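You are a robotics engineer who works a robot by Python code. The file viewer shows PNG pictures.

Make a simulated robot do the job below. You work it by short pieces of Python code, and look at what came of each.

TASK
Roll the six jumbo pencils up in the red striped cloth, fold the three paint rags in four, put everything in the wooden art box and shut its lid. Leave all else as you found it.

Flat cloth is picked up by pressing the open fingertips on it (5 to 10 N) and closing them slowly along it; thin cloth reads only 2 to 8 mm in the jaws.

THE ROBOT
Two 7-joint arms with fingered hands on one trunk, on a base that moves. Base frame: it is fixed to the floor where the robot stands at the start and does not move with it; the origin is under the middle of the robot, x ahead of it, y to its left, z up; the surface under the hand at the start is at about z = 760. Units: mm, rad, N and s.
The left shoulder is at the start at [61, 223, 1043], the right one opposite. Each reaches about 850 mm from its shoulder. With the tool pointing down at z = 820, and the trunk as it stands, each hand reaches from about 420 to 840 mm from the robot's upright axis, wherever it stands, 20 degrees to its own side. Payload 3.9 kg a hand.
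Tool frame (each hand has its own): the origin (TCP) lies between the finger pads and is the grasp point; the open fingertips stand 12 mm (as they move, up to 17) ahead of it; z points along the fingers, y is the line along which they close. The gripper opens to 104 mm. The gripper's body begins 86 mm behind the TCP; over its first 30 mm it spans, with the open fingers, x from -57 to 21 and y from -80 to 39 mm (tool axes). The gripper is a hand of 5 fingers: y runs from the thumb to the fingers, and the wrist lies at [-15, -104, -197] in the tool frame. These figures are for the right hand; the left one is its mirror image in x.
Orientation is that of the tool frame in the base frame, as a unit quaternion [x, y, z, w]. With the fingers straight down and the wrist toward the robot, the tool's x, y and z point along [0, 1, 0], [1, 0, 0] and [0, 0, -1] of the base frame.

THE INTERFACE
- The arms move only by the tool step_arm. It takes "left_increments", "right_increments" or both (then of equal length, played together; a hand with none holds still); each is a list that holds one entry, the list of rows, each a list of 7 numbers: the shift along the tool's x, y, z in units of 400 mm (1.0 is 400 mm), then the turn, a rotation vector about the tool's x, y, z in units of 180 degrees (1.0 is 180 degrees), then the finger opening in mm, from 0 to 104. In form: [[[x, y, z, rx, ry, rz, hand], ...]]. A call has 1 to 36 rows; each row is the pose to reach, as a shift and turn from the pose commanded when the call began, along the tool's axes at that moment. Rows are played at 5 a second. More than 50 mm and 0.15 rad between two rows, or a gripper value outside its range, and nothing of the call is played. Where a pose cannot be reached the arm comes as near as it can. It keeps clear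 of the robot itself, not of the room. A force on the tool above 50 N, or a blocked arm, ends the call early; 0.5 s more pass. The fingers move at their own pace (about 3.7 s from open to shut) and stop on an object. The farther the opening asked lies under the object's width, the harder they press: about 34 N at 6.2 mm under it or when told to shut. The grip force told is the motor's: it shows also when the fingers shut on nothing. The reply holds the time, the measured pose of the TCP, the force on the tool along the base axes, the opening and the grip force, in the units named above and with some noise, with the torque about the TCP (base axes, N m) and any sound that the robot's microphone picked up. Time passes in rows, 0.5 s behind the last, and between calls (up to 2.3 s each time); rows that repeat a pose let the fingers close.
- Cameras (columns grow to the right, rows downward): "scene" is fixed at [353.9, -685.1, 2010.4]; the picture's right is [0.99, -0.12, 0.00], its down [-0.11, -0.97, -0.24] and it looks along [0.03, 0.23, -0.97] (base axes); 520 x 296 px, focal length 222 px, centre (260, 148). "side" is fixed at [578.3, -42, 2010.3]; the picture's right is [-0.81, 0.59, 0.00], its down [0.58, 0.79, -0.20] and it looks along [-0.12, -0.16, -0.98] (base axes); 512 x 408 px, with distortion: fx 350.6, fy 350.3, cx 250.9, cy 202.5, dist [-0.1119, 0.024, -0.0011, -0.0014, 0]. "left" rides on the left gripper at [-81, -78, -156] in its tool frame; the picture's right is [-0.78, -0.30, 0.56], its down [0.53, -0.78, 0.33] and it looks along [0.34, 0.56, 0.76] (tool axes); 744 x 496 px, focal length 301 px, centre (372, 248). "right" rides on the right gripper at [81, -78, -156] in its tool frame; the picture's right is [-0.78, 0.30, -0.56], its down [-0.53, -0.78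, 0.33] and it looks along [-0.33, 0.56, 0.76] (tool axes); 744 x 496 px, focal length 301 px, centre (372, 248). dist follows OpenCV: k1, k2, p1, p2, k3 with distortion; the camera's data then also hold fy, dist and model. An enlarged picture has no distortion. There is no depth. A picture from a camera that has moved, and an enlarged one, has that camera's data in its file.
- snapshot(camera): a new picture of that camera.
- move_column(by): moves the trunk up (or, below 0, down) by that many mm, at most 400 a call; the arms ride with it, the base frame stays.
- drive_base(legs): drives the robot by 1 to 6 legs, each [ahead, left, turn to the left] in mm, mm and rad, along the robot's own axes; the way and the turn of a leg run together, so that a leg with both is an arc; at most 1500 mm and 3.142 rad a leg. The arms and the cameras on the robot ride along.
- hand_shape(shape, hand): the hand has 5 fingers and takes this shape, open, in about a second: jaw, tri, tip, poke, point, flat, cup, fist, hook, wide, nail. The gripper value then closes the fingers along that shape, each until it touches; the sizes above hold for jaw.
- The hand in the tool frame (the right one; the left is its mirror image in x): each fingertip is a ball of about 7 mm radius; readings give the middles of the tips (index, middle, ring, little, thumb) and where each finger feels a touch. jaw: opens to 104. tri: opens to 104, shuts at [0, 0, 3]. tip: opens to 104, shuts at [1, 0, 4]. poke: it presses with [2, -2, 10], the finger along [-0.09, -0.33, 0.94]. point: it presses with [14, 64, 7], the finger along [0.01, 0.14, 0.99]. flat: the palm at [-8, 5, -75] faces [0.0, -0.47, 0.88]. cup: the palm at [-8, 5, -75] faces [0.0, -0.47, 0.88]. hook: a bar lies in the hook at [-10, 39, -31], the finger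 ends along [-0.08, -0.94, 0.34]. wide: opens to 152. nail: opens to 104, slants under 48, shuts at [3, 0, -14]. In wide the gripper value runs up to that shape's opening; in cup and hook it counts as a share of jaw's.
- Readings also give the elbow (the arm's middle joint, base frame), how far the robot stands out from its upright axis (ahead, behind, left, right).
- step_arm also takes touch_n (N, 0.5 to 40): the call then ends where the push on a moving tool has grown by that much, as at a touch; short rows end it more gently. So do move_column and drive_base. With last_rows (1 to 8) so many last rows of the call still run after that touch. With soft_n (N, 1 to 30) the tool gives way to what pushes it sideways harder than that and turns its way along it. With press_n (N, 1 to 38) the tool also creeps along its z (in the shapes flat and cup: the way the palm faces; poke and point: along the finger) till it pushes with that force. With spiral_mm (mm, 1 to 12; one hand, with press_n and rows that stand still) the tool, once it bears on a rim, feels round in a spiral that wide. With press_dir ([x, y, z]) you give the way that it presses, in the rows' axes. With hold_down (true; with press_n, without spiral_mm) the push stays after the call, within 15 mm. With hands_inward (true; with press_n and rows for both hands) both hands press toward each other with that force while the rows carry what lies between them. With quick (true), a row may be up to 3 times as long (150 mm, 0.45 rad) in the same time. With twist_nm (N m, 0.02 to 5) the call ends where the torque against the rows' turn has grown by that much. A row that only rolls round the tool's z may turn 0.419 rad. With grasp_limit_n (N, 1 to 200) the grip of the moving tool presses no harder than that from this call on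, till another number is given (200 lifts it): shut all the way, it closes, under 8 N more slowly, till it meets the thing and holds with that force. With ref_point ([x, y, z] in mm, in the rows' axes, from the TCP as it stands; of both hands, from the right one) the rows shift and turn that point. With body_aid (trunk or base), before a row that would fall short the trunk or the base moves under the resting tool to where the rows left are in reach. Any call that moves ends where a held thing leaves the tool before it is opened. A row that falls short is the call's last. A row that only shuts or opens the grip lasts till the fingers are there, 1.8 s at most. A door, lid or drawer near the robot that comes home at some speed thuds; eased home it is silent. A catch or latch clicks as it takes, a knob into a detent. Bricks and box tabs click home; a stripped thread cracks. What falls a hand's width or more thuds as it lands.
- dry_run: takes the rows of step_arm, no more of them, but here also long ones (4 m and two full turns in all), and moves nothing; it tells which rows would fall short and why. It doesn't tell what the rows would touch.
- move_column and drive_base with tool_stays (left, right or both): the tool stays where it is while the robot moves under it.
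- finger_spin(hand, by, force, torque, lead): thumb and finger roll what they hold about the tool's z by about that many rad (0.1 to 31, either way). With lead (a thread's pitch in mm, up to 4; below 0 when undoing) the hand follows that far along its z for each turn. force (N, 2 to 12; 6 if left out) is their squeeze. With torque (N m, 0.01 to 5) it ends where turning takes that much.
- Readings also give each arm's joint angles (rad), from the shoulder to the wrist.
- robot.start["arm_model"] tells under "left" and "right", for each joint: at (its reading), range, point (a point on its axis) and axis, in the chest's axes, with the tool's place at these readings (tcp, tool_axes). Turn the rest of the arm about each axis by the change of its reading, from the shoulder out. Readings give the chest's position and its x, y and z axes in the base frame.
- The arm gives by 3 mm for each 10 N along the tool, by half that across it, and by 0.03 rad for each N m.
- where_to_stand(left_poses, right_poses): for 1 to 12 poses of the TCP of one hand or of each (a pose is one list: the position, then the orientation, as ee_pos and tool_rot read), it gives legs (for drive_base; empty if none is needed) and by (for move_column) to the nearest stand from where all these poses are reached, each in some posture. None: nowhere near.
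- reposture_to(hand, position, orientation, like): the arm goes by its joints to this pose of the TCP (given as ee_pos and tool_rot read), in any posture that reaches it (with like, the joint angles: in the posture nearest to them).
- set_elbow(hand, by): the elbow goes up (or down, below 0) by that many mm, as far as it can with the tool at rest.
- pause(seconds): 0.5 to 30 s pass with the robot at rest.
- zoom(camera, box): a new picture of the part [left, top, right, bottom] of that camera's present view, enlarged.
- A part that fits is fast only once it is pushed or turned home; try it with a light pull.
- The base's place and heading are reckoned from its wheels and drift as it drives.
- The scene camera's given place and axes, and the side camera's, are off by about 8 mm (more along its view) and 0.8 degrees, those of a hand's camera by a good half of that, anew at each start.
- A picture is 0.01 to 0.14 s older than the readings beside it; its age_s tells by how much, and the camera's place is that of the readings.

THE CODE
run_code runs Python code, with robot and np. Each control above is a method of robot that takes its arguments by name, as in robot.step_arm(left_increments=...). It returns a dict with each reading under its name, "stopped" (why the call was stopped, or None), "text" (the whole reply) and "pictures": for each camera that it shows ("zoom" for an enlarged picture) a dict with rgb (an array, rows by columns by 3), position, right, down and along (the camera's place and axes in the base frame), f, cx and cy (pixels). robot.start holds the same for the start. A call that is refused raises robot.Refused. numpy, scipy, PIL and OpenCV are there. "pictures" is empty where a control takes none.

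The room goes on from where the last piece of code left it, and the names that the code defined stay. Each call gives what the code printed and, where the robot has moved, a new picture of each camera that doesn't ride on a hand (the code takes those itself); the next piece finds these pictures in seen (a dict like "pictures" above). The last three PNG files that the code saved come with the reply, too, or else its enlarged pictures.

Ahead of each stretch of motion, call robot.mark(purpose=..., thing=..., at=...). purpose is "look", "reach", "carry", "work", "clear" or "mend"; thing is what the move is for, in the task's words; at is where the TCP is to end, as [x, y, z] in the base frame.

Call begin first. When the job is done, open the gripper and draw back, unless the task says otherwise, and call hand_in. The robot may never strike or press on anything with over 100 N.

Request:
begin()

```text
The code runs in /workdir/runs/start0.
t: 0.0
left_ee_pos: [562.6, -58.2, 1065.4]
left_tool_rot: [0.707, 0.707, -0.001, -0.001]
left_contact_force: [0.0, 0.0, 0.0]
left_moment: [0.0, 0.0, 0.0]
left_width: 103.5
left_grasp_force: 0.0
left_shape: jaw
left_fingertips: [[-6.3, 57.5, 3.5], [11.4, 59.9, 3.4], [27.7, 59.7, 0.0], [43.3, 56.6, -19.0], [0.1, -58.8, 2.3]]
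left_joint angles: [2.11, 0.08, -1.353, 1.306, -1.894, 1.677, -1.965]
left_elbow: [366.0, 230.0, 1163.0]
right_ee_pos: [374.4, -448.8, 903.1]
right_tool_rot: [0.708, 0.706, -0.001, -0.002]
right_contact_force: [0.0, 0.0, 0.0]
right_moment: [0.0, 0.0, 0.0]
right_width: 103.7
right_grasp_force: 0.1
right_shape: jaw
right_fingertips: [[6.4, 57.7, 3.3], [-11.0, 58.4, 4.2], [-27.4, 59.1, 0.5], [-42.7, 57.2, -18.8], [-0.6, -59.3, 2.4]]
right_joint angles: [0.744, 2.15, -0.719, 2.199, 1.712, -0.621, 0.354]
right_elbow: [-17.0, -505.0, 1193.0]
trunk travel left (down, up): [-168.0, 223.0]
robot x, y, heading: [-2.4, 2.0, -0.002]
stands out: [640.0, 430.0, 300.0, 580.0]
chest position: [22.4, -2.3, 1049.5]
chest axes: [[0.9841, 0.0004, -0.1778], [0.0, 1.0, 0.0022], [0.1778, -0.0021, 0.9841]]
at 0 s; pictures: scene, side
```

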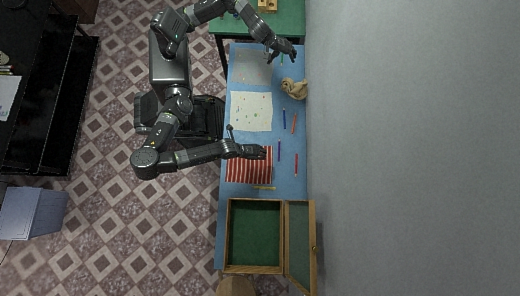

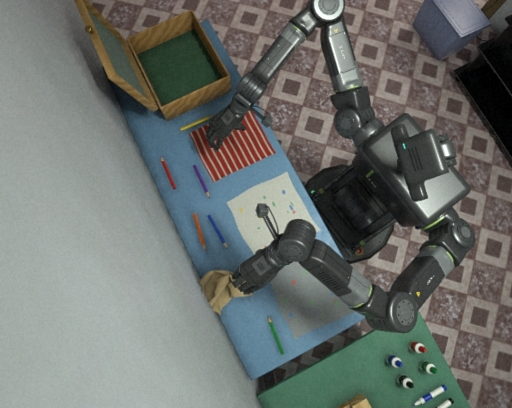

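```python
import numpy as np, json
from PIL import Image
print(robot.start.keys())
print(robot.start['arm_model'])
for k,v in robot.start['pictures'].items():
    print(k,{a:(b if a!='rgb' else b.shape) for a,b in v.items()})
def save(p,name,sc=1):
    im=Image.fromarray(p['rgb'])
    if sc!=1: im=im.resize((int(im.width*sc),int(im.height*sc)),Image.LANCZOS)
    im.save(name)
z1=robot.zoom(camera='side',box=[60,0,300,200]); z2=robot.zoom(camera='side',box=[140,140,400,400]); z3=robot.zoom(camera='scene',box=[190,20,340,170])
for i,z in enumerate([z1,z2,z3]):
    p=z['pictures']['zoom']; print({a:(b if a!='rgb' else b.shape) for a,b in p.items()}); save(p,f'z{i}.png')
```

```text
dict_keys(['stopped', 'text', 't', 'left_ee_pos', 'left_tool_rot', 'left_contact_force', 'left_moment', 'left_width', 'left_grasp_force', 'left_shape', 'left_fingertips', 'left_joint angles', 'left_elbow', 'right_ee_pos', 'right_tool_rot', 'right_contact_force', 'right_moment', 'right_width', 'right_grasp_force', 'right_shape', 'right_fingertips', 'right_joint angles', 'right_elbow', 'trunk travel left (down, up)', 'robot x, y, heading', 'stands out', 'chest position', 'chest axes', 'pictures', 'arm_model'])
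{'left': {'at': [2.11028, 0.08116, -1.35246, 1.30481, -1.89455, 1.67674, -1.96524], 'range': [[-1.15192, 2.96706], [-0.40143, 2.56563], [-2.56563, 2.56563], [0.03491, 2.51327], [-2.86234, 2.86234], [-2.00713, 2.00713], [-3.00197, 3.00197]], 'point': [[38.8, 155.8, 0.1], [38.8, 225.3, 0.0], [122.8, 233.4, 50.4], [317.9, 232.7, 172.5], [352.3, 150.6, 215.6], [389.7, -37.9, 288.6], [430.0, -38.0, 251.2]], 'axis': [[-0.0004, -1.0, 0.0021], [-0.5146, 0.002, 0.8574], [-0.8546, -0.0818, -0.5128], [0.5174, -0.2178, -0.8276], [-0.1822, 0.9169, -0.3552], [0.6281, 0.3865, 0.6754], [-0.733, 0.0026, 0.6802]], 'slides': [False, False, False, False, False, False, False], 'tcp': [527.2, -53.5, 112.9], 'tool_axes': [[0.0002, 1.0, -0.0035], [0.9844, 0.0004, 0.176], [0.176, -0.0035, -0.9844]]}, 'right': {'at': [0.74281, 2.14937, -0.71873, 2.19894, 1.71234, -0.62186, 0.35465], 'range': [[-1.15192, 2.96706], [-0.40143, 2.56563], [-2.56563, 2.56563], [0.03491, 2.51327], [-2.86234, 2.86234], [-2.00713, 2.00713], [-3.00197, 3.00197]], 'point': [[38.7, -151.3, 0.8], [38.6, -220.8, 0.9], [2.2, -303.0, 40.7], [-64.3, -501.9, 135.4], [34.3, -500.3, 128.4], [233.3, -459.2, 97.1], [273.6, -459.4, 59.7]], 'axis': [[-0.0004, -1.0, 0.0021], [-0.7358, -0.0012, -0.6772], [-0.3707, -0.8362, 0.4042], [0.0579, 0.4135, 0.9086], [0.9678, 0.2, -0.1527], [0.2342, -0.9377, 0.2565], [0.7331, -0.003, -0.6801]], 'slides': [False, False, False, False, False, False, False], 'tcp': [370.9, -444.9, -78.7], 'tool_axes': [[0.002, 1.0, -0.0021], [0.9844, -0.0016, 0.1762], [0.1762, -0.0025, -0.9844]]}}
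scene {'position': array([ 353.9, -685.1, 2010.4]), 'right': array([ 0.9932, -0.1161,  0.    ]), 'down': array([-0.1128, -0.9654, -0.2352]), 'along': array([ 0.0273,  0.2336, -0.972 ]), 'f': 221.6, 'cx': 260.0, 'cy': 148.0, 'age_s': 0.1, 'rgb': (296, 520, 3)}
right {'position': array([ 296.1, -367.5, 1057.4]), 'right': array([ 0.2958, -0.7777,  0.5547]), 'down': array([-0.7794, -0.5322, -0.3305]), 'along': array([ 0.5522, -0.3346, -0.7636]), 'f': 301.4, 'cx': 372.0, 'cy': 248.0, 'age_s': 0.096, 'rgb': (496, 744, 3)}
left {'position': array([ 484.8, -140. , 1221.2]), 'right': array([-0.2986, -0.7757, -0.556 ]), 'down': array([-0.7777,  0.5355, -0.3294]), 'along': array([ 0.5532,  0.3341, -0.7631]), 'f': 301.4, 'cx': 372.0, 'cy': 248.0, 'age_s': 0.091, 'rgb': (496, 744, 3)}
side {'position': array([ 578.3,  -42. , 2010.3]), 'right': array([-0.8092,  0.5876,  0.    ]), 'down': array([ 0.5754,  0.7924, -0.2026]), 'along': array([-0.1191, -0.164 , -0.9793]), 'f': 350.6, 'cx': 250.9, 'cy': 202.5, 'fy': 350.3, 'dist': array([-0.1119,  0.024 , -0.0011, -0.0014,  0.    ]), 'model': 'radial', 'age_s': 0.109, 'rgb': (408, 512, 3)}
{'position': array([ 578.3,  -42. , 2010.3]), 'right': array([-0.8092,  0.5876,  0.    ]), 'down': array([ 0.5754,  0.7924, -0.2026]), 'along': array([-0.1191, -0.164 , -0.9793]), 'f': 671.1, 'cx': 401.9, 'cy': 414.2, 'age_s': 0.109, 'rgb': (410, 512, 3)}
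{'position': array([ 578.3,  -42. , 2010.3]), 'right': array([-0.8092,  0.5876,  0.    ]), 'down': array([ 0.5754,  0.7924, -0.2026]), 'along': array([-0.1191, -0.164 , -0.9793]), 'f': 524.0, 'cx': 224.1, 'cy': 95.6, 'age_s': 0.109, 'rgb': (410, 512, 3)}
{'position': array([ 353.9, -685.1, 2010.4]), 'right': array([ 0.9932, -0.1161,  0.    ]), 'down': array([-0.1128, -0.9654, -0.2352]), 'along': array([ 0.0273,  0.2336, -0.972 ]), 'f': 437.3, 'cx': 250.1, 'cy': 252.6, 'age_s': 0.1, 'rgb': (296, 520, 3)}
at 0 s; pictures: z0.png, z1.png, z2.png
```

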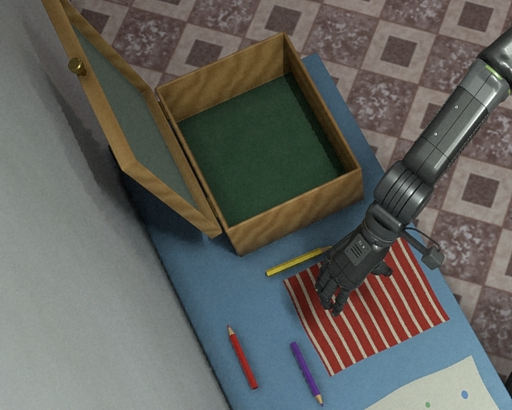

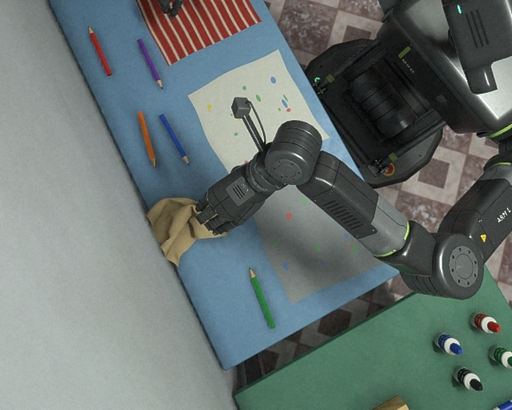

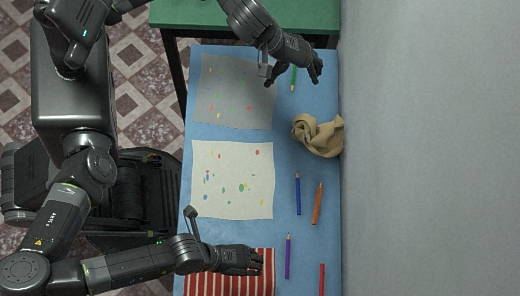

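```python
L0=robot.snapshot(camera='left')['pictures']['left']; R0=robot.snapshot(camera='right')['pictures']['right']
save(L0,'l.png',1.5); save(R0,'r.png',1.5)
z=robot.zoom(camera='scene',box=[200,160,340,296]); save(z['pictures']['zoom'],'z.png',2)
```

```text
at 0 s; pictures: l.png, r.png, z.png
```

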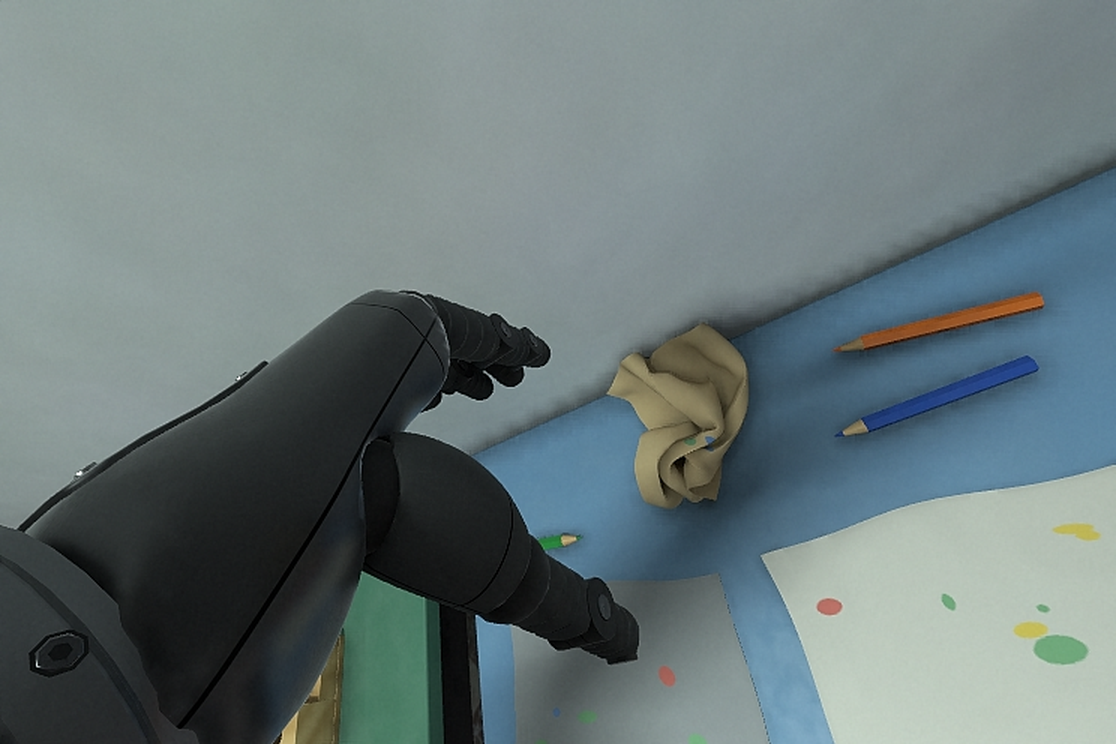

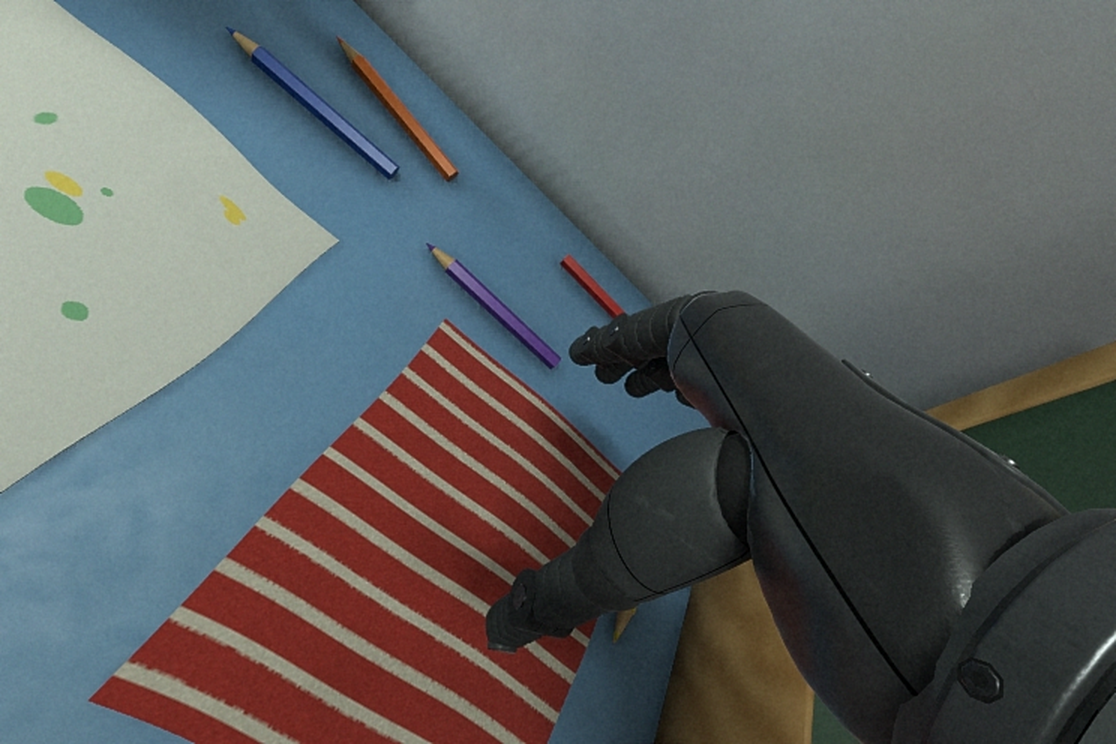

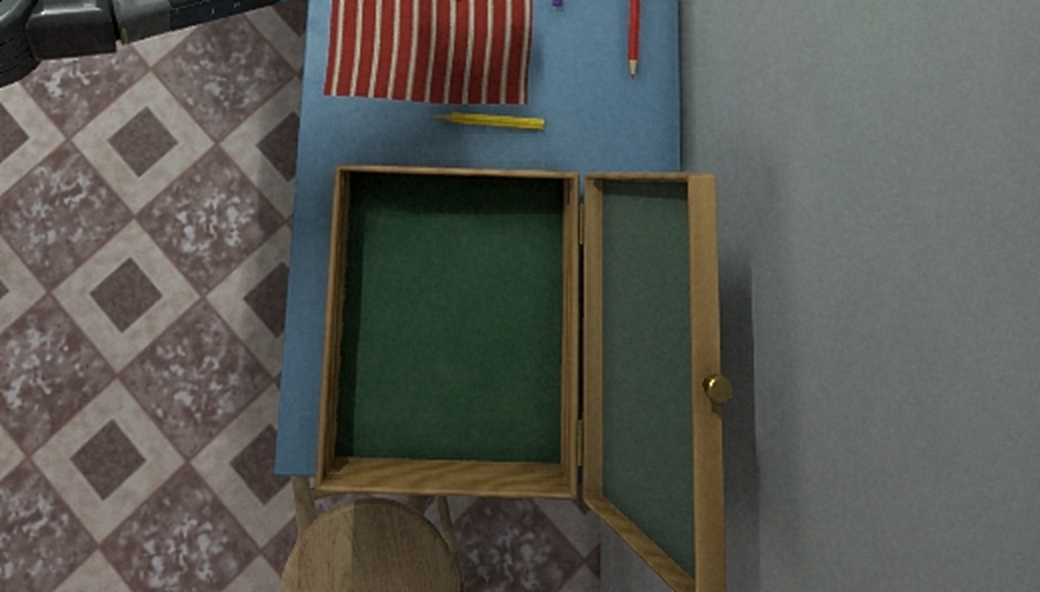

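```python
import cv2
from PIL import ImageDraw
from scipy.spatial.transform import Rotation as Rot, Slerp
def proj(p,X):
    X=np.asarray(X,float); d=X-p['position']
    x=d@p['right']/(d@p['along']); y=d@p['down']/(d@p['along'])
    if 'dist' in p and p['dist'] is not None:
        k1,k2,p1,p2,k3=p['dist']; r2=x*x+y*y; rad=1+k1*r2+k2*r2*r2+k3*r2**3
        x,y=x*rad+2*p1*x*y+p2*(r2+2*x*x), y*rad+p1*(r2+2*y*y)+2*p2*x*y
    return np.stack([p['cx']+p['f']*x,p['cy']+p.get('fy',p['f'])*y],-1)
def ray(p,u,v):
    x=(u-p['cx'])/p['f']; y=(v-p['cy'])/p.get('fy',p['f'])
    if 'dist' in p and p['dist'] is not None:
        x,y=cv2.undistortPoints(np.array([[[x,y]]],float),np.eye(3),np.array(p['dist']))[0,0]
    d=p['along']+x*p['right']+y*p['down']; return d/np.linalg.norm(d)
def hit(p,u,v,z=760):
    d=ray(p,u,v); return p['position']+d*(z-p['position'][2])/d[2]
def tri(obs):
    A=np.zeros((3,3));b=np.zeros(3)
    for p,u,v in obs:
        d=ray(p,u,v);M=np.eye(3)-np.outer(d,d);A+=M;b+=M@p['position']
    X=np.linalg.solve(A,b)
    return X,[float(np.linalg.norm(np.cross(X-p['position'],ray(p,u,v)))) for p,u,v in obs]
def ortho(p,x0,x1,y0,y1,z=760,s=1.0,name=None,grid=50):
    # image: up = +x, left = +y
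    H=int((x1-x0)*s);W=int((y1-y0)*s)
    xs=x1-(np.arange(H)+.5)/s; ys=y1-(np.arange(W)+.5)/s
    X=np.stack([np.repeat(xs[:,None],W,1),np.repeat(ys[None],H,0),np.full((H,W),z)],-1)
    uv=proj(p,X).astype(np.float32)-0.5
    bad=((X-p['position'])@p['along'])<10
    uv[bad]=-100
    im=cv2.remap(p['rgb'],uv[...,0],uv[...,1],cv2.INTER_CUBIC)
    im=Image.fromarray(im); 
    if grid:
        d=ImageDraw.Draw(im,'RGBA')
        for x in range(int(np.ceil(x0/grid))*grid,int(x1),grid):
            d.line([(0,(x1-x)*s),(W,(x1-x)*s)],fill=(255,255,255,60)); d.text((2,(x1-x)*s),str(x),fill=(255,255,0))
        for y in range(int(np.ceil(y0/grid))*grid,int(y1),grid):
            d.line([((y1-y)*s,0),((y1-y)*s,H)],fill=(255,255,255,60)); d.text(((y1-y)*s+2,2),str(y),fill=(255,255,0))
    if name: im.save(name)
    return im
S0=robot.start['pictures']
ortho(S0['scene'],100,800,-1100,400,s=1,name='o1.png'); ortho(S0['side'],100,800,-1100,400,s=1,name='o2.png')
a=ortho(L0,100,800,-700,300,s=1);b=ortho(R0,100,800,-700,300,s=1)
im=Image.new('RGB',(1000,1400));im.paste(a,(0,0));im.paste(b,(0,700));im.save('o3.png')
```

```text
at 0 s; pictures: o1.png, o2.png, o3.png
```

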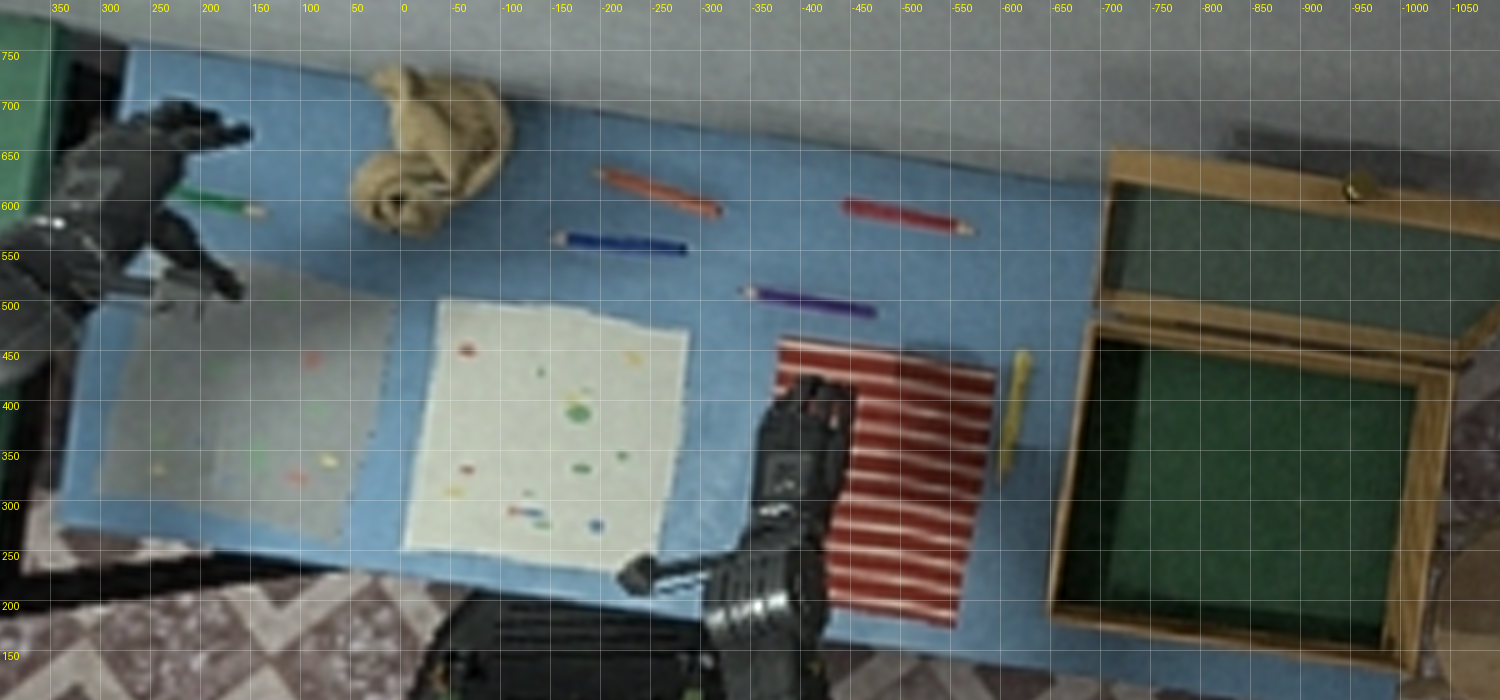

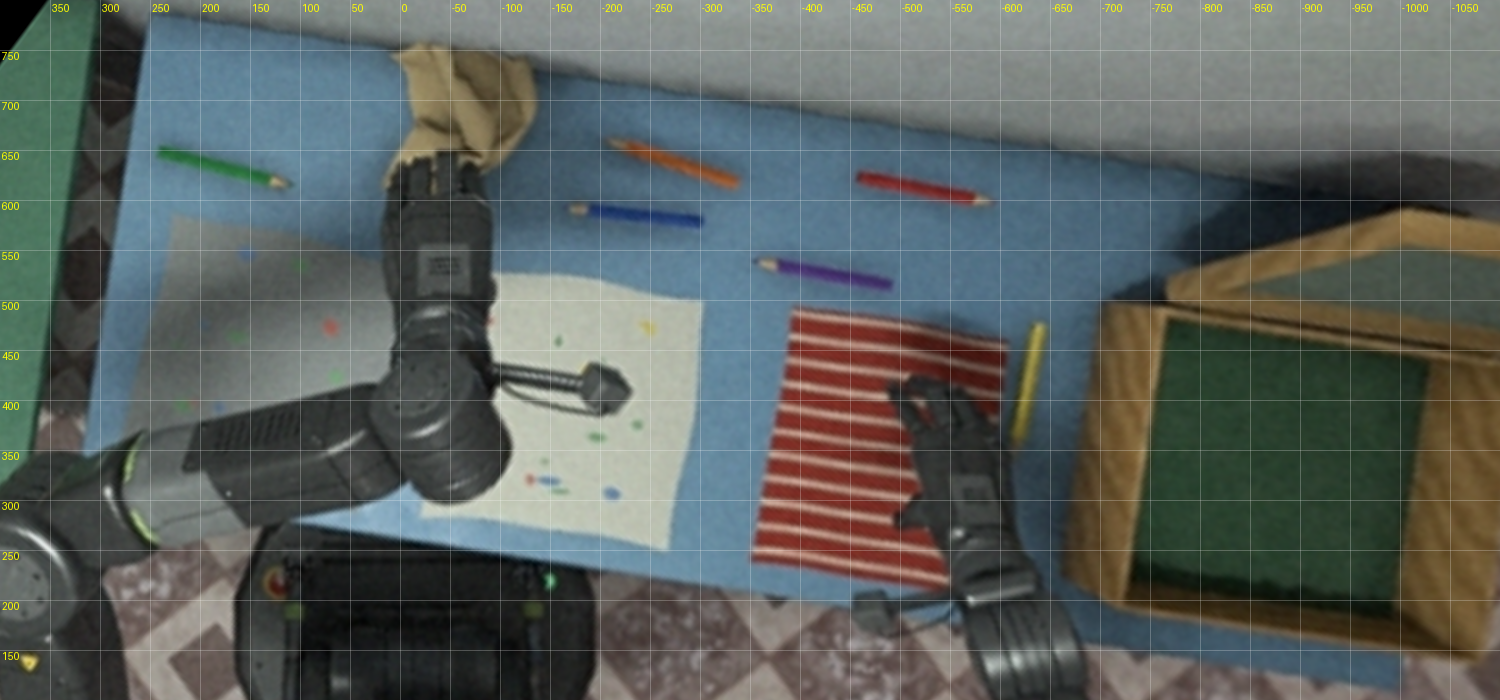

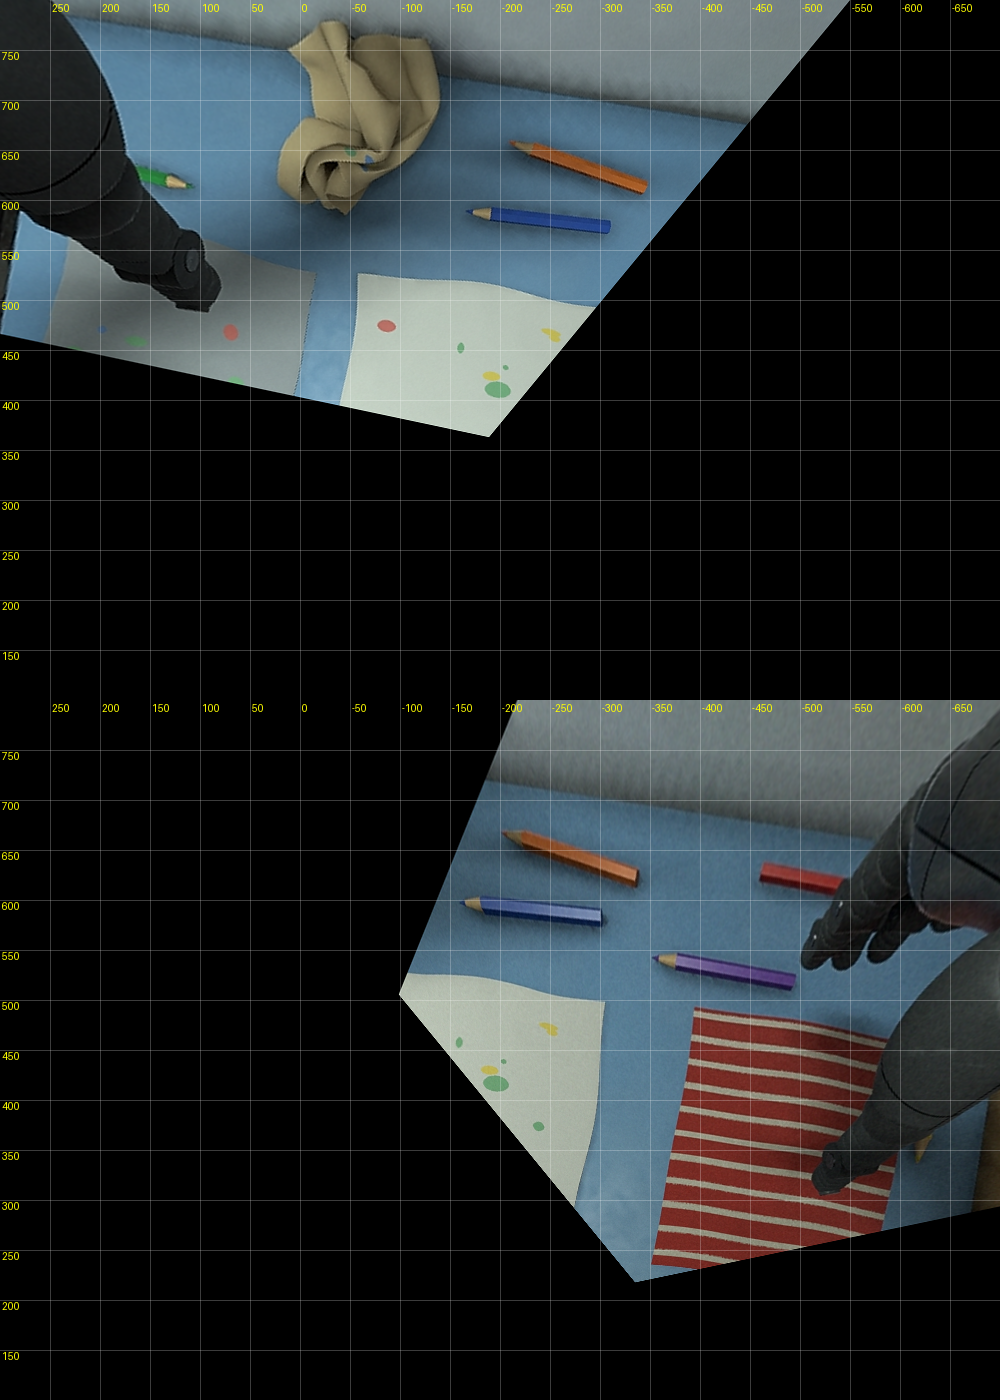

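```python
TH=-0.149
U=np.array([np.cos(TH),np.sin(TH),0]);V=np.array([-np.sin(TH),np.cos(TH),0]);Z=np.array([0,0,1.])
RT=np.stack([U,V,Z],1)
def B(u,v=None,z=None):
    t=np.array([u,v,z],float) if v is not None else np.asarray(u,float)
    return t@RT.T
def T(X): return np.asarray(X,float)@RT
def orthoT(p,u0,u1,v0,v1,z=760,s=1.0,name=None,grid=50):
    q=dict(p)
    for k in ['position','right','down','along']: q[k]=T(p[k])
    return ortho(q,u0,u1,v0,v1,z,s,name,grid)
def zoom(cam,box):
    return robot.zoom(camera=cam,box=[int(b) for b in box])['pictures']['zoom']
a=zoom('right',[130,0,430,260]); save(a,'a.png',1.5)
b=zoom('left',[500,160,744,320]); save(b,'b.png',1.5)
c=zoom('side',[70,0,240,130]); save(c,'c.png',2.5)
ZA,ZB,ZC=a,b,c
```

```text
at 0 s; pictures: a.png, b.png, c.png
```

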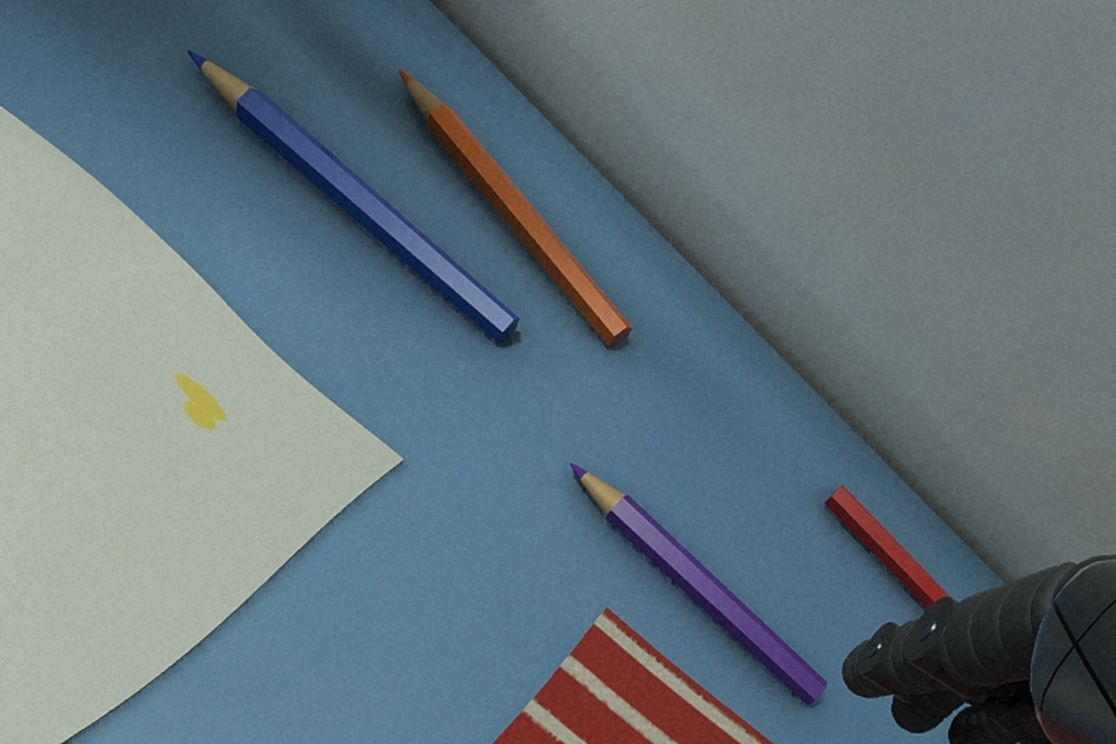

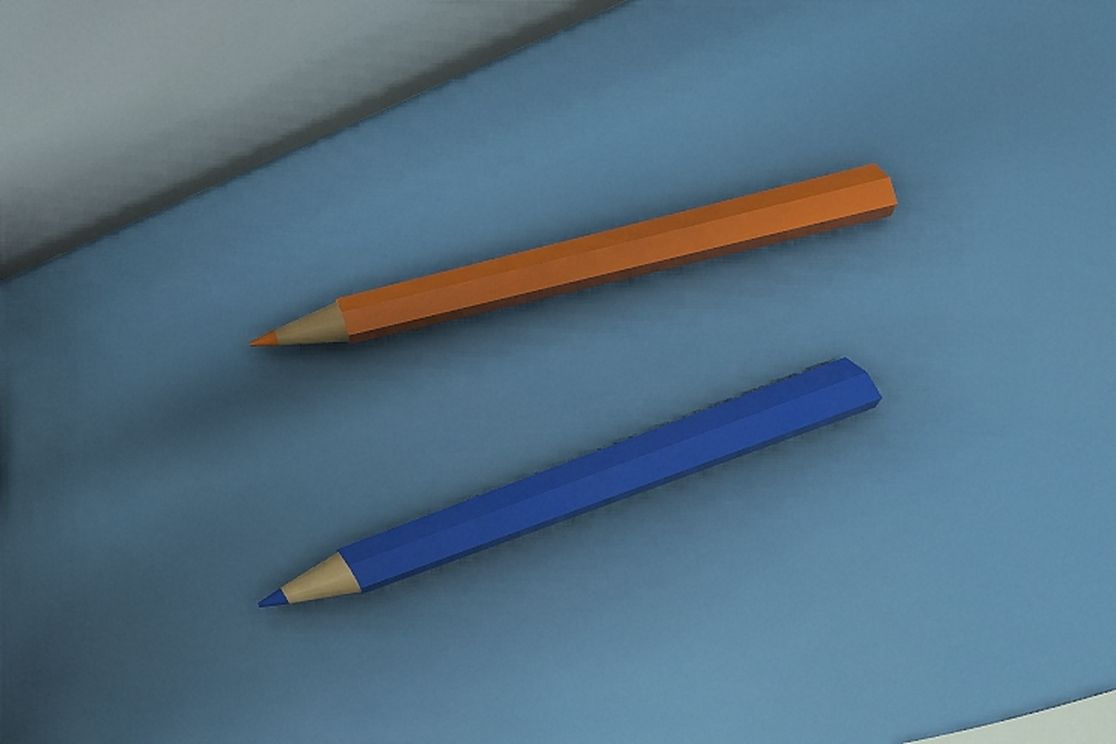

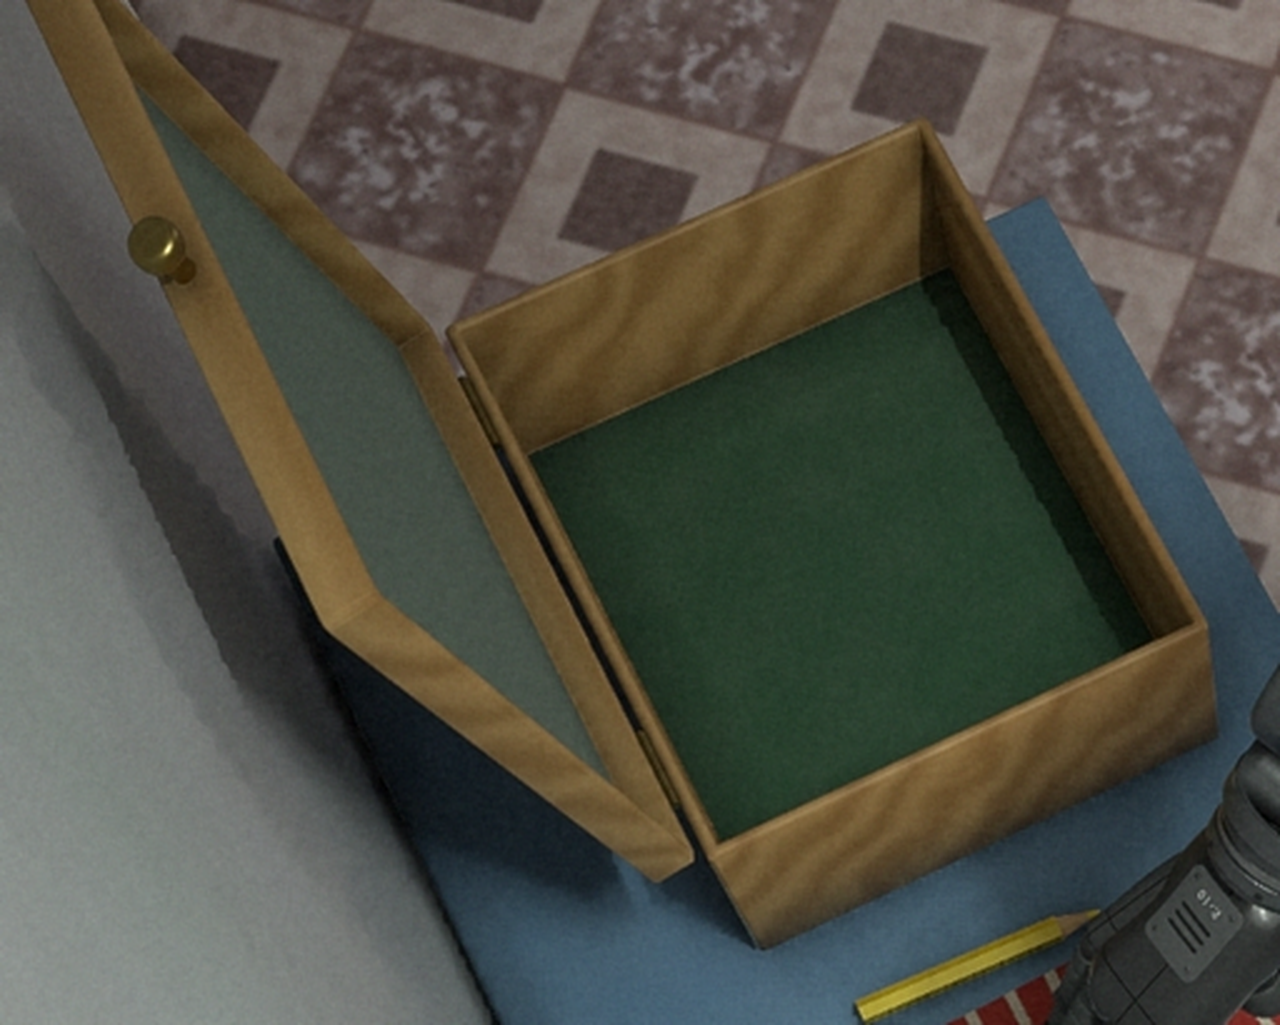

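```python
np.set_printoptions(precision=1,suppress=True)
print('blue tip',tri([(ZA,188/1.5,50/1.5),(ZB,258/1.5,606/1.5)]))
print('orange tip',tri([(ZA,400/1.5,69/1.5),(ZB,249/1.5,346/1.5)]))
print('green spot',tri([(R0,45/1.5,118/1.5),(L0,948/1.5,602/1.5)]))
print('green big',tri([(R0,54/1.5,205/1.5),(L0,1060/1.5,649/1.5)]))
print('green small',tri([(R0,107/1.5,192/1.5),(L0,1043/1.5,608/1.5)]))
for n,(p,pts) in dict(blueL=(ZB,[(258,606),(866,381),(600,458),(617,502)]),orL=(ZB,[(249,346),(888,190),(600,232),(612,279)]),purR=(ZA,[(570,463),(818,695)]),blueR=(ZA,[(188,50),(509,330)])).items():
    P=np.array([hit(p,u/1.5,v/1.5,766) for u,v in pts]); print(n,T(P),np.linalg.norm(P[1]-P[0]),np.linalg.norm(P[-1]-P[-2]))
# box
for n,(u,v) in dict(botFarL=(762,948),botNearL=(1218,735),inFarR=(530,455),inNearR=(948,268)).items(): print(n,T(hit(ZC,u/2.5,v/2.5,760)))
for zt in (860,880,890,900):
  print(zt,[T(hit(ZC,u/2.5,v/2.5,zt)) for u,v in [(712,855),(1205,622),(922,118),(447,330)]])
orthoT(S0['side'],200,780,-1000,400,s=1.1,name='o1.png')
```

```text
blue tip (array([ 587. , -165.6,  769.9]), [0.7605732291916457, 0.7605732291917303])
orange tip (array([ 654.7, -206.8,  770.2]), [0.5273532756581969, 0.5273532756581703])
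green spot (array([ 453.6, -161.2,  764.7]), [1.5121864267717289, 1.5121864267717258])
green big (array([ 412.8, -198.2,  766.5]), [1.5383770626417343, 1.5383770626417486])
green small (array([ 434.5, -205.9,  765.9]), [1.501414830010329, 1.5014148300102783])
blueL [[ 605.4  -76.2  766. ]
 [ 610.4 -219.2  766. ]
 [ 613.6 -164.7  766. ]
 [ 601.6 -162.2  766. ]] 143.02550182140277 12.306861753885554
orL [[ 679.4 -107.4  766. ]
 [ 653.5 -248.   766. ]
 [ 671.5 -194.9  766. ]
 [ 657.8 -190.6  766. ]] 142.98525474346528 14.363832251607036
purR [[ 584.1 -268.3  766. ]
 [ 579.7 -409.7  766. ]] 141.45989238092045 141.45989238092045
blueR [[ 609.3  -73.6  766. ]
 [ 615.2 -214.1  766. ]] 140.55226786650502 140.55226786650502
botFarL [ 596.9 -620.1  760. ]
botNearL [ 320.3 -618.9  760. ]
inFarR [ 588.4 -954.1  760. ]
inNearR [ 325.6 -954.1  760. ]
860 [array([ 596.8, -624.3,  860. ]), array([ 318.2, -625.7,  860. ]), array([ 318.5, -964. ,  860. ]), array([ 596.8, -962.5,  860. ])]
880 [array([ 596.5, -612.7,  880. ]), array([ 322.7, -614.1,  880. ]), array([ 323. , -946.5,  880. ]), array([ 596.4, -945. ,  880. ])]
890 [array([ 596.3, -606.9,  890. ]), array([ 324.9, -608.2,  890. ]), array([ 325.2, -937.7,  890. ]), array([ 596.3, -936.2,  890. ])]
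900 [array([ 596.1, -601.1,  900. ]), array([ 327.2, -602.4,  900. ]), array([ 327.5, -928.9,  900. ]), array([ 596.1, -927.5,  900. ])]
at 0 s; pictures: o1.png
```

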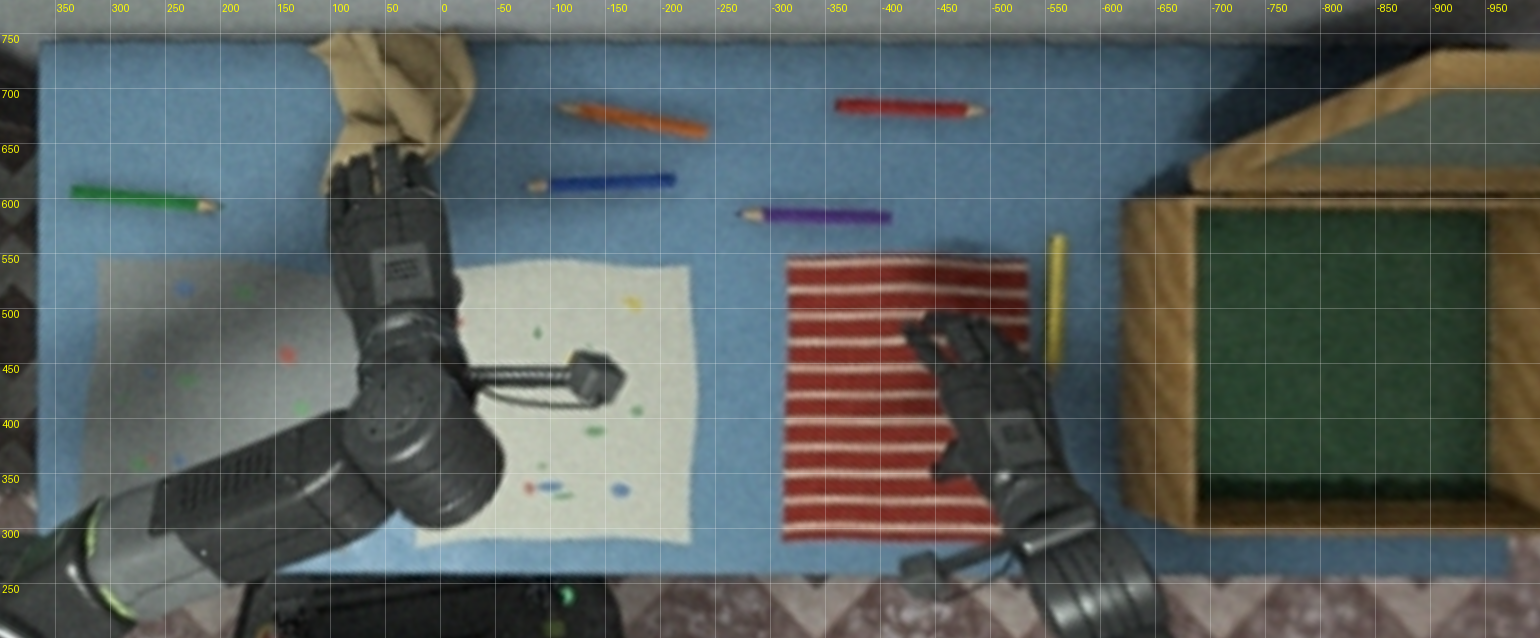

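```python
ST=dict(robot.start)
def upd(r):
    for k,v in r.items():
        if k!='pictures': ST[k]=v
    return r
R0T=np.stack([V,U,-Z],1)
def ori(yaw=0,pitch=0,roll=0):
    # degrees, table frame. pitch>0: fingers lean forward (toward tool +y). roll>0: fingers lean to the left
    return Rot.from_rotvec(Z*np.radians(yaw))*Rot.from_rotvec(-V*np.radians(pitch))*Rot.from_rotvec(U*np.radians(roll))*Rot.from_matrix(R0T)
def pose(h): return np.array(ST[h+'_ee_pos'],float),Rot.from_quat(ST[h+'_tool_rot'])
GR={'left':104.,'right':104.}
def path(h,wps,step=40,astep=0.12,blend=40,n=None,ease=True,gfrac=None):
    """wps: list of (pos_base, rot or None, grip or None). Smooth path with rounded corners."""
    p0,r0=pose(h); P=[p0];R=[r0];G=[GR[h]]
    for w in wps:
        P.append(np.array(w[0],float) if w[0] is not None else P[-1]);R.append(w[1] if len(w)>1 and w[1] is not None else R[-1]);G.append(w[2] if len(w)>2 and w[2] is not None else G[-1])
    cost=[max(np.linalg.norm(P[i+1]-P[i])/step,(R[i].inv()*R[i+1]).magnitude()/astep,1e-3) for i in range(len(P)-1)]
    K=np.r_[0,np.cumsum(cost)]; sl=Slerp(K,Rot.concatenate(R)); P=np.array(P)
    lin=lambda s:np.array([np.interp(s,K,P[:,j]) for j in range(3)])
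    def at(s):
        for i in range(1,len(K)-1):
            w=min(blend/step,cost[i-1]/2,cost[i]/2)
            if w>1e-6 and abs(s-K[i])<w:
                t=(s-K[i]+w)/(2*w); a,b=lin(K[i]-w),lin(K[i]+w)
                return (1-t)**2*a+2*t*(1-t)*P[i]+t*t*b
        return lin(s)
    tot=K[-1]
    if n is None: n=max(1,int(np.ceil(tot+(1.5 if ease and tot>1.5 else 0))))
    t=np.arange(1,n+1)/n
    if ease and n>3:
        v=np.ones(n); v[0]=.5; v[-1]=.35; v[-2]=.75; t=np.cumsum(v)/v.sum()
    out=[]
    for s in np.clip(t*tot,0,tot): out.append((at(s),sl(s),float(np.interp(s,K,G))))
    return out
def torows(h,pl):
    p0,r0=pose(h); return [[*(r0.inv().apply(p-p0)/400).tolist(),*((r0.inv()*r).as_rotvec()/np.pi).tolist(),float(g)] for p,r,g in pl]
def rep(r=None,hs=('left','right')):
    if r is not None and r.get('stopped'): print('STOPPED:',r['stopped'])
    for h in hs:
        print(h,'T',T(ST[h+'_ee_pos']),'F',np.array(ST[h+'_contact_force']),'w',ST[h+'_width'],'gf',ST[h+'_grasp_force'],'q',np.round(ST[h+'_joint angles'],2).tolist())
def extra(r):
    keys=('t:','left_','right_','trunk travel','robot x','stands out','chest ')
    s=[l for l in r['text'].split('\n') if not l.startswith(keys) or 'touch' in l]
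    if s: print('  |',' / '.join(s))
def play(left=None,right=None,dry=False,quiet=False,**kw):
    pl={k:v for k,v in dict(left=left,right=right).items() if v}
    n=max(len(v) for v in pl.values())
    pl={k:v+[v[-1]]*(n-len(v)) for k,v in pl.items()}
    r=None
    for i in range(0,n,36):
        a={k+'_increments':[torows(k,v[i:i+36])] for k,v in pl.items()}
        if dry:
            r=robot.dry_run(**a); print('DRY',r['text']); 
            if n>36: print('(only first 36)')
            return r
        r=upd(robot.step_arm(**a,**kw))
        for k,v in pl.items(): GR[k]=v[min(i+35,n-1)][2]
        if not quiet: extra(r)
        if r.get('stopped'): break
    if not quiet: rep(r,tuple(pl))
    return r
def snap(c): return robot.snapshot(camera=c)['pictures'][c]
def mark(p,t,at): robot.mark(purpose=p,thing=t,at=[float(a) for a in at])
pen=dict(green=([605,336],[591,199]),orange=([657,-245],[682,-107]),blue=([613,-216],[608,-76]),purple=([580,-409],[584,-269]),red=([685,-359],[678,-498]),yellow=([566,-562],[426,-558]))
def dryw(h,wps): 
    r=robot.dry_run(**{h+'_increments':[torows(h,[(w[0],w[1],30) for w in wps])]}); print(r['text'])
dryw('left',[(B(599,272,850),ori(-6)),(B(599,272,764),ori(-6))])
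dryw('right',[(B(582,-345,830),ori()),(B(582,-345,764),ori()),(B(380,-423,830),ori()),(B(380,-423,764),ori()),(B(683,-423,830),ori()),(B(683,-423,764),ori()),(B(500,-560,830),ori(-90)),(B(500,-560,764),ori(-90)),(B(668,-180,830),ori(10)),(B(668,-180,764),ori(10))])
```

```text
every row is in reach
left fingertips at the last pose, as now bent (base frame): [[686.0, 161.0, 762.0], [692.0, 177.0, 761.0], [697.0, 193.0, 765.0], [698.0, 209.0, 784.0], [575.0, 196.0, 763.0]]
every row is in reach
right fingertips at the last pose, as now bent (base frame): [[691.0, -268.0, 763.0], [692.0, -285.0, 762.0], [693.0, -302.0, 766.0], [691.0, -317.0, 785.0], [574.0, -278.0, 764.0]]
at 0 s; pictures: scene, side
```

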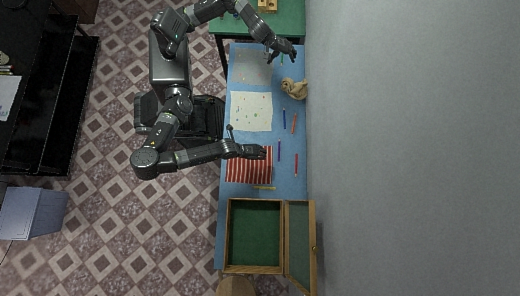

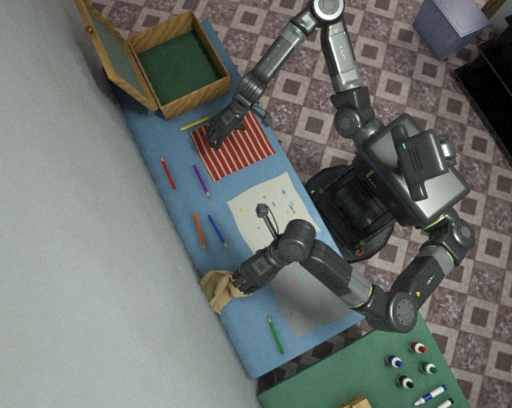

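```python
def pgrip(name,d=62):
    a,b=np.array(pen[name][0],float),np.array(pen[name][1],float); e=(b-a)/np.linalg.norm(b-a); c=a+d*e
    yaw=-np.degrees(np.arctan(e[0]/e[1])); return c,yaw
cg,yg=pgrip('green');cp,yp=pgrip('purple');print(cg,yg,cp,yp)
mark('reach','purple and green jumbo pencils',B(*cp,815))
upd(robot.hand_shape(shape='nail',hand='right'));upd(robot.hand_shape(shape='nail',hand='left'))
print(ST['right_fingertips'],ST['right_width'])
pl=path('left',[(B(cg[0],cg[1]-40,900),ori(yg),40),(B(*cg,815),ori(yg),26)],step=32)
pr=path('right',[(B(cp[0]-10,cp[1],850),ori(yp),45),(B(*cp,815),ori(yp),26)],n=len(pl))
print(len(pl)); play(left=pl,right=pr)
print(ST['right_fingertips'],ST['left_fingertips'])
L1=snap('left');R1=snap('right');save(L1,'l.png',1.5);save(R1,'r.png',1.5)
```

```text
[598.7 274.3] -5.834788996841338 [ 581.8 -347. ] -1.6365770416167182
[[0.0, 57.7, 1.7], [-9.5, -3.0, -46.8], [-24.4, -7.6, -54.6], [-36.0, -7.5, -62.2], [0.3, -60.0, 1.9]] 104.0
13
  | left joints allow a turn about the tool's z of: [0.349, -2.269] / right joints allow a turn about the tool's z of: [2.793, -0.175]
left T [598.3 275.  816.6] F [ 0.1 -0.1 -0.3] w 24.8 gf 0.0 q [1.62, 0.75, -1.47, 1.57, -2.05, 1.05, -2.48]
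right T [ 580.8 -346.1  816.3] F [ 0.1  0.1 -0.1] w 26.7 gf 0.2 q [-0.46, 2.0, 0.28, 1.86, 1.22, -0.64, 1.0]
[[1.4, 21.4, -13.7], [-8.8, -3.9, -47.0], [-24.4, -7.6, -54.6], [-36.7, -7.9, -62.2], [2.4, -20.6, -14.8]] [[-2.5, 19.7, -14.1], [9.4, -4.0, -48.4], [25.3, -7.3, -55.6], [36.9, -8.1, -61.7], [-1.5, -20.0, -15.5]]
at 6 s; pictures: scene, side, l.png, r.png
```

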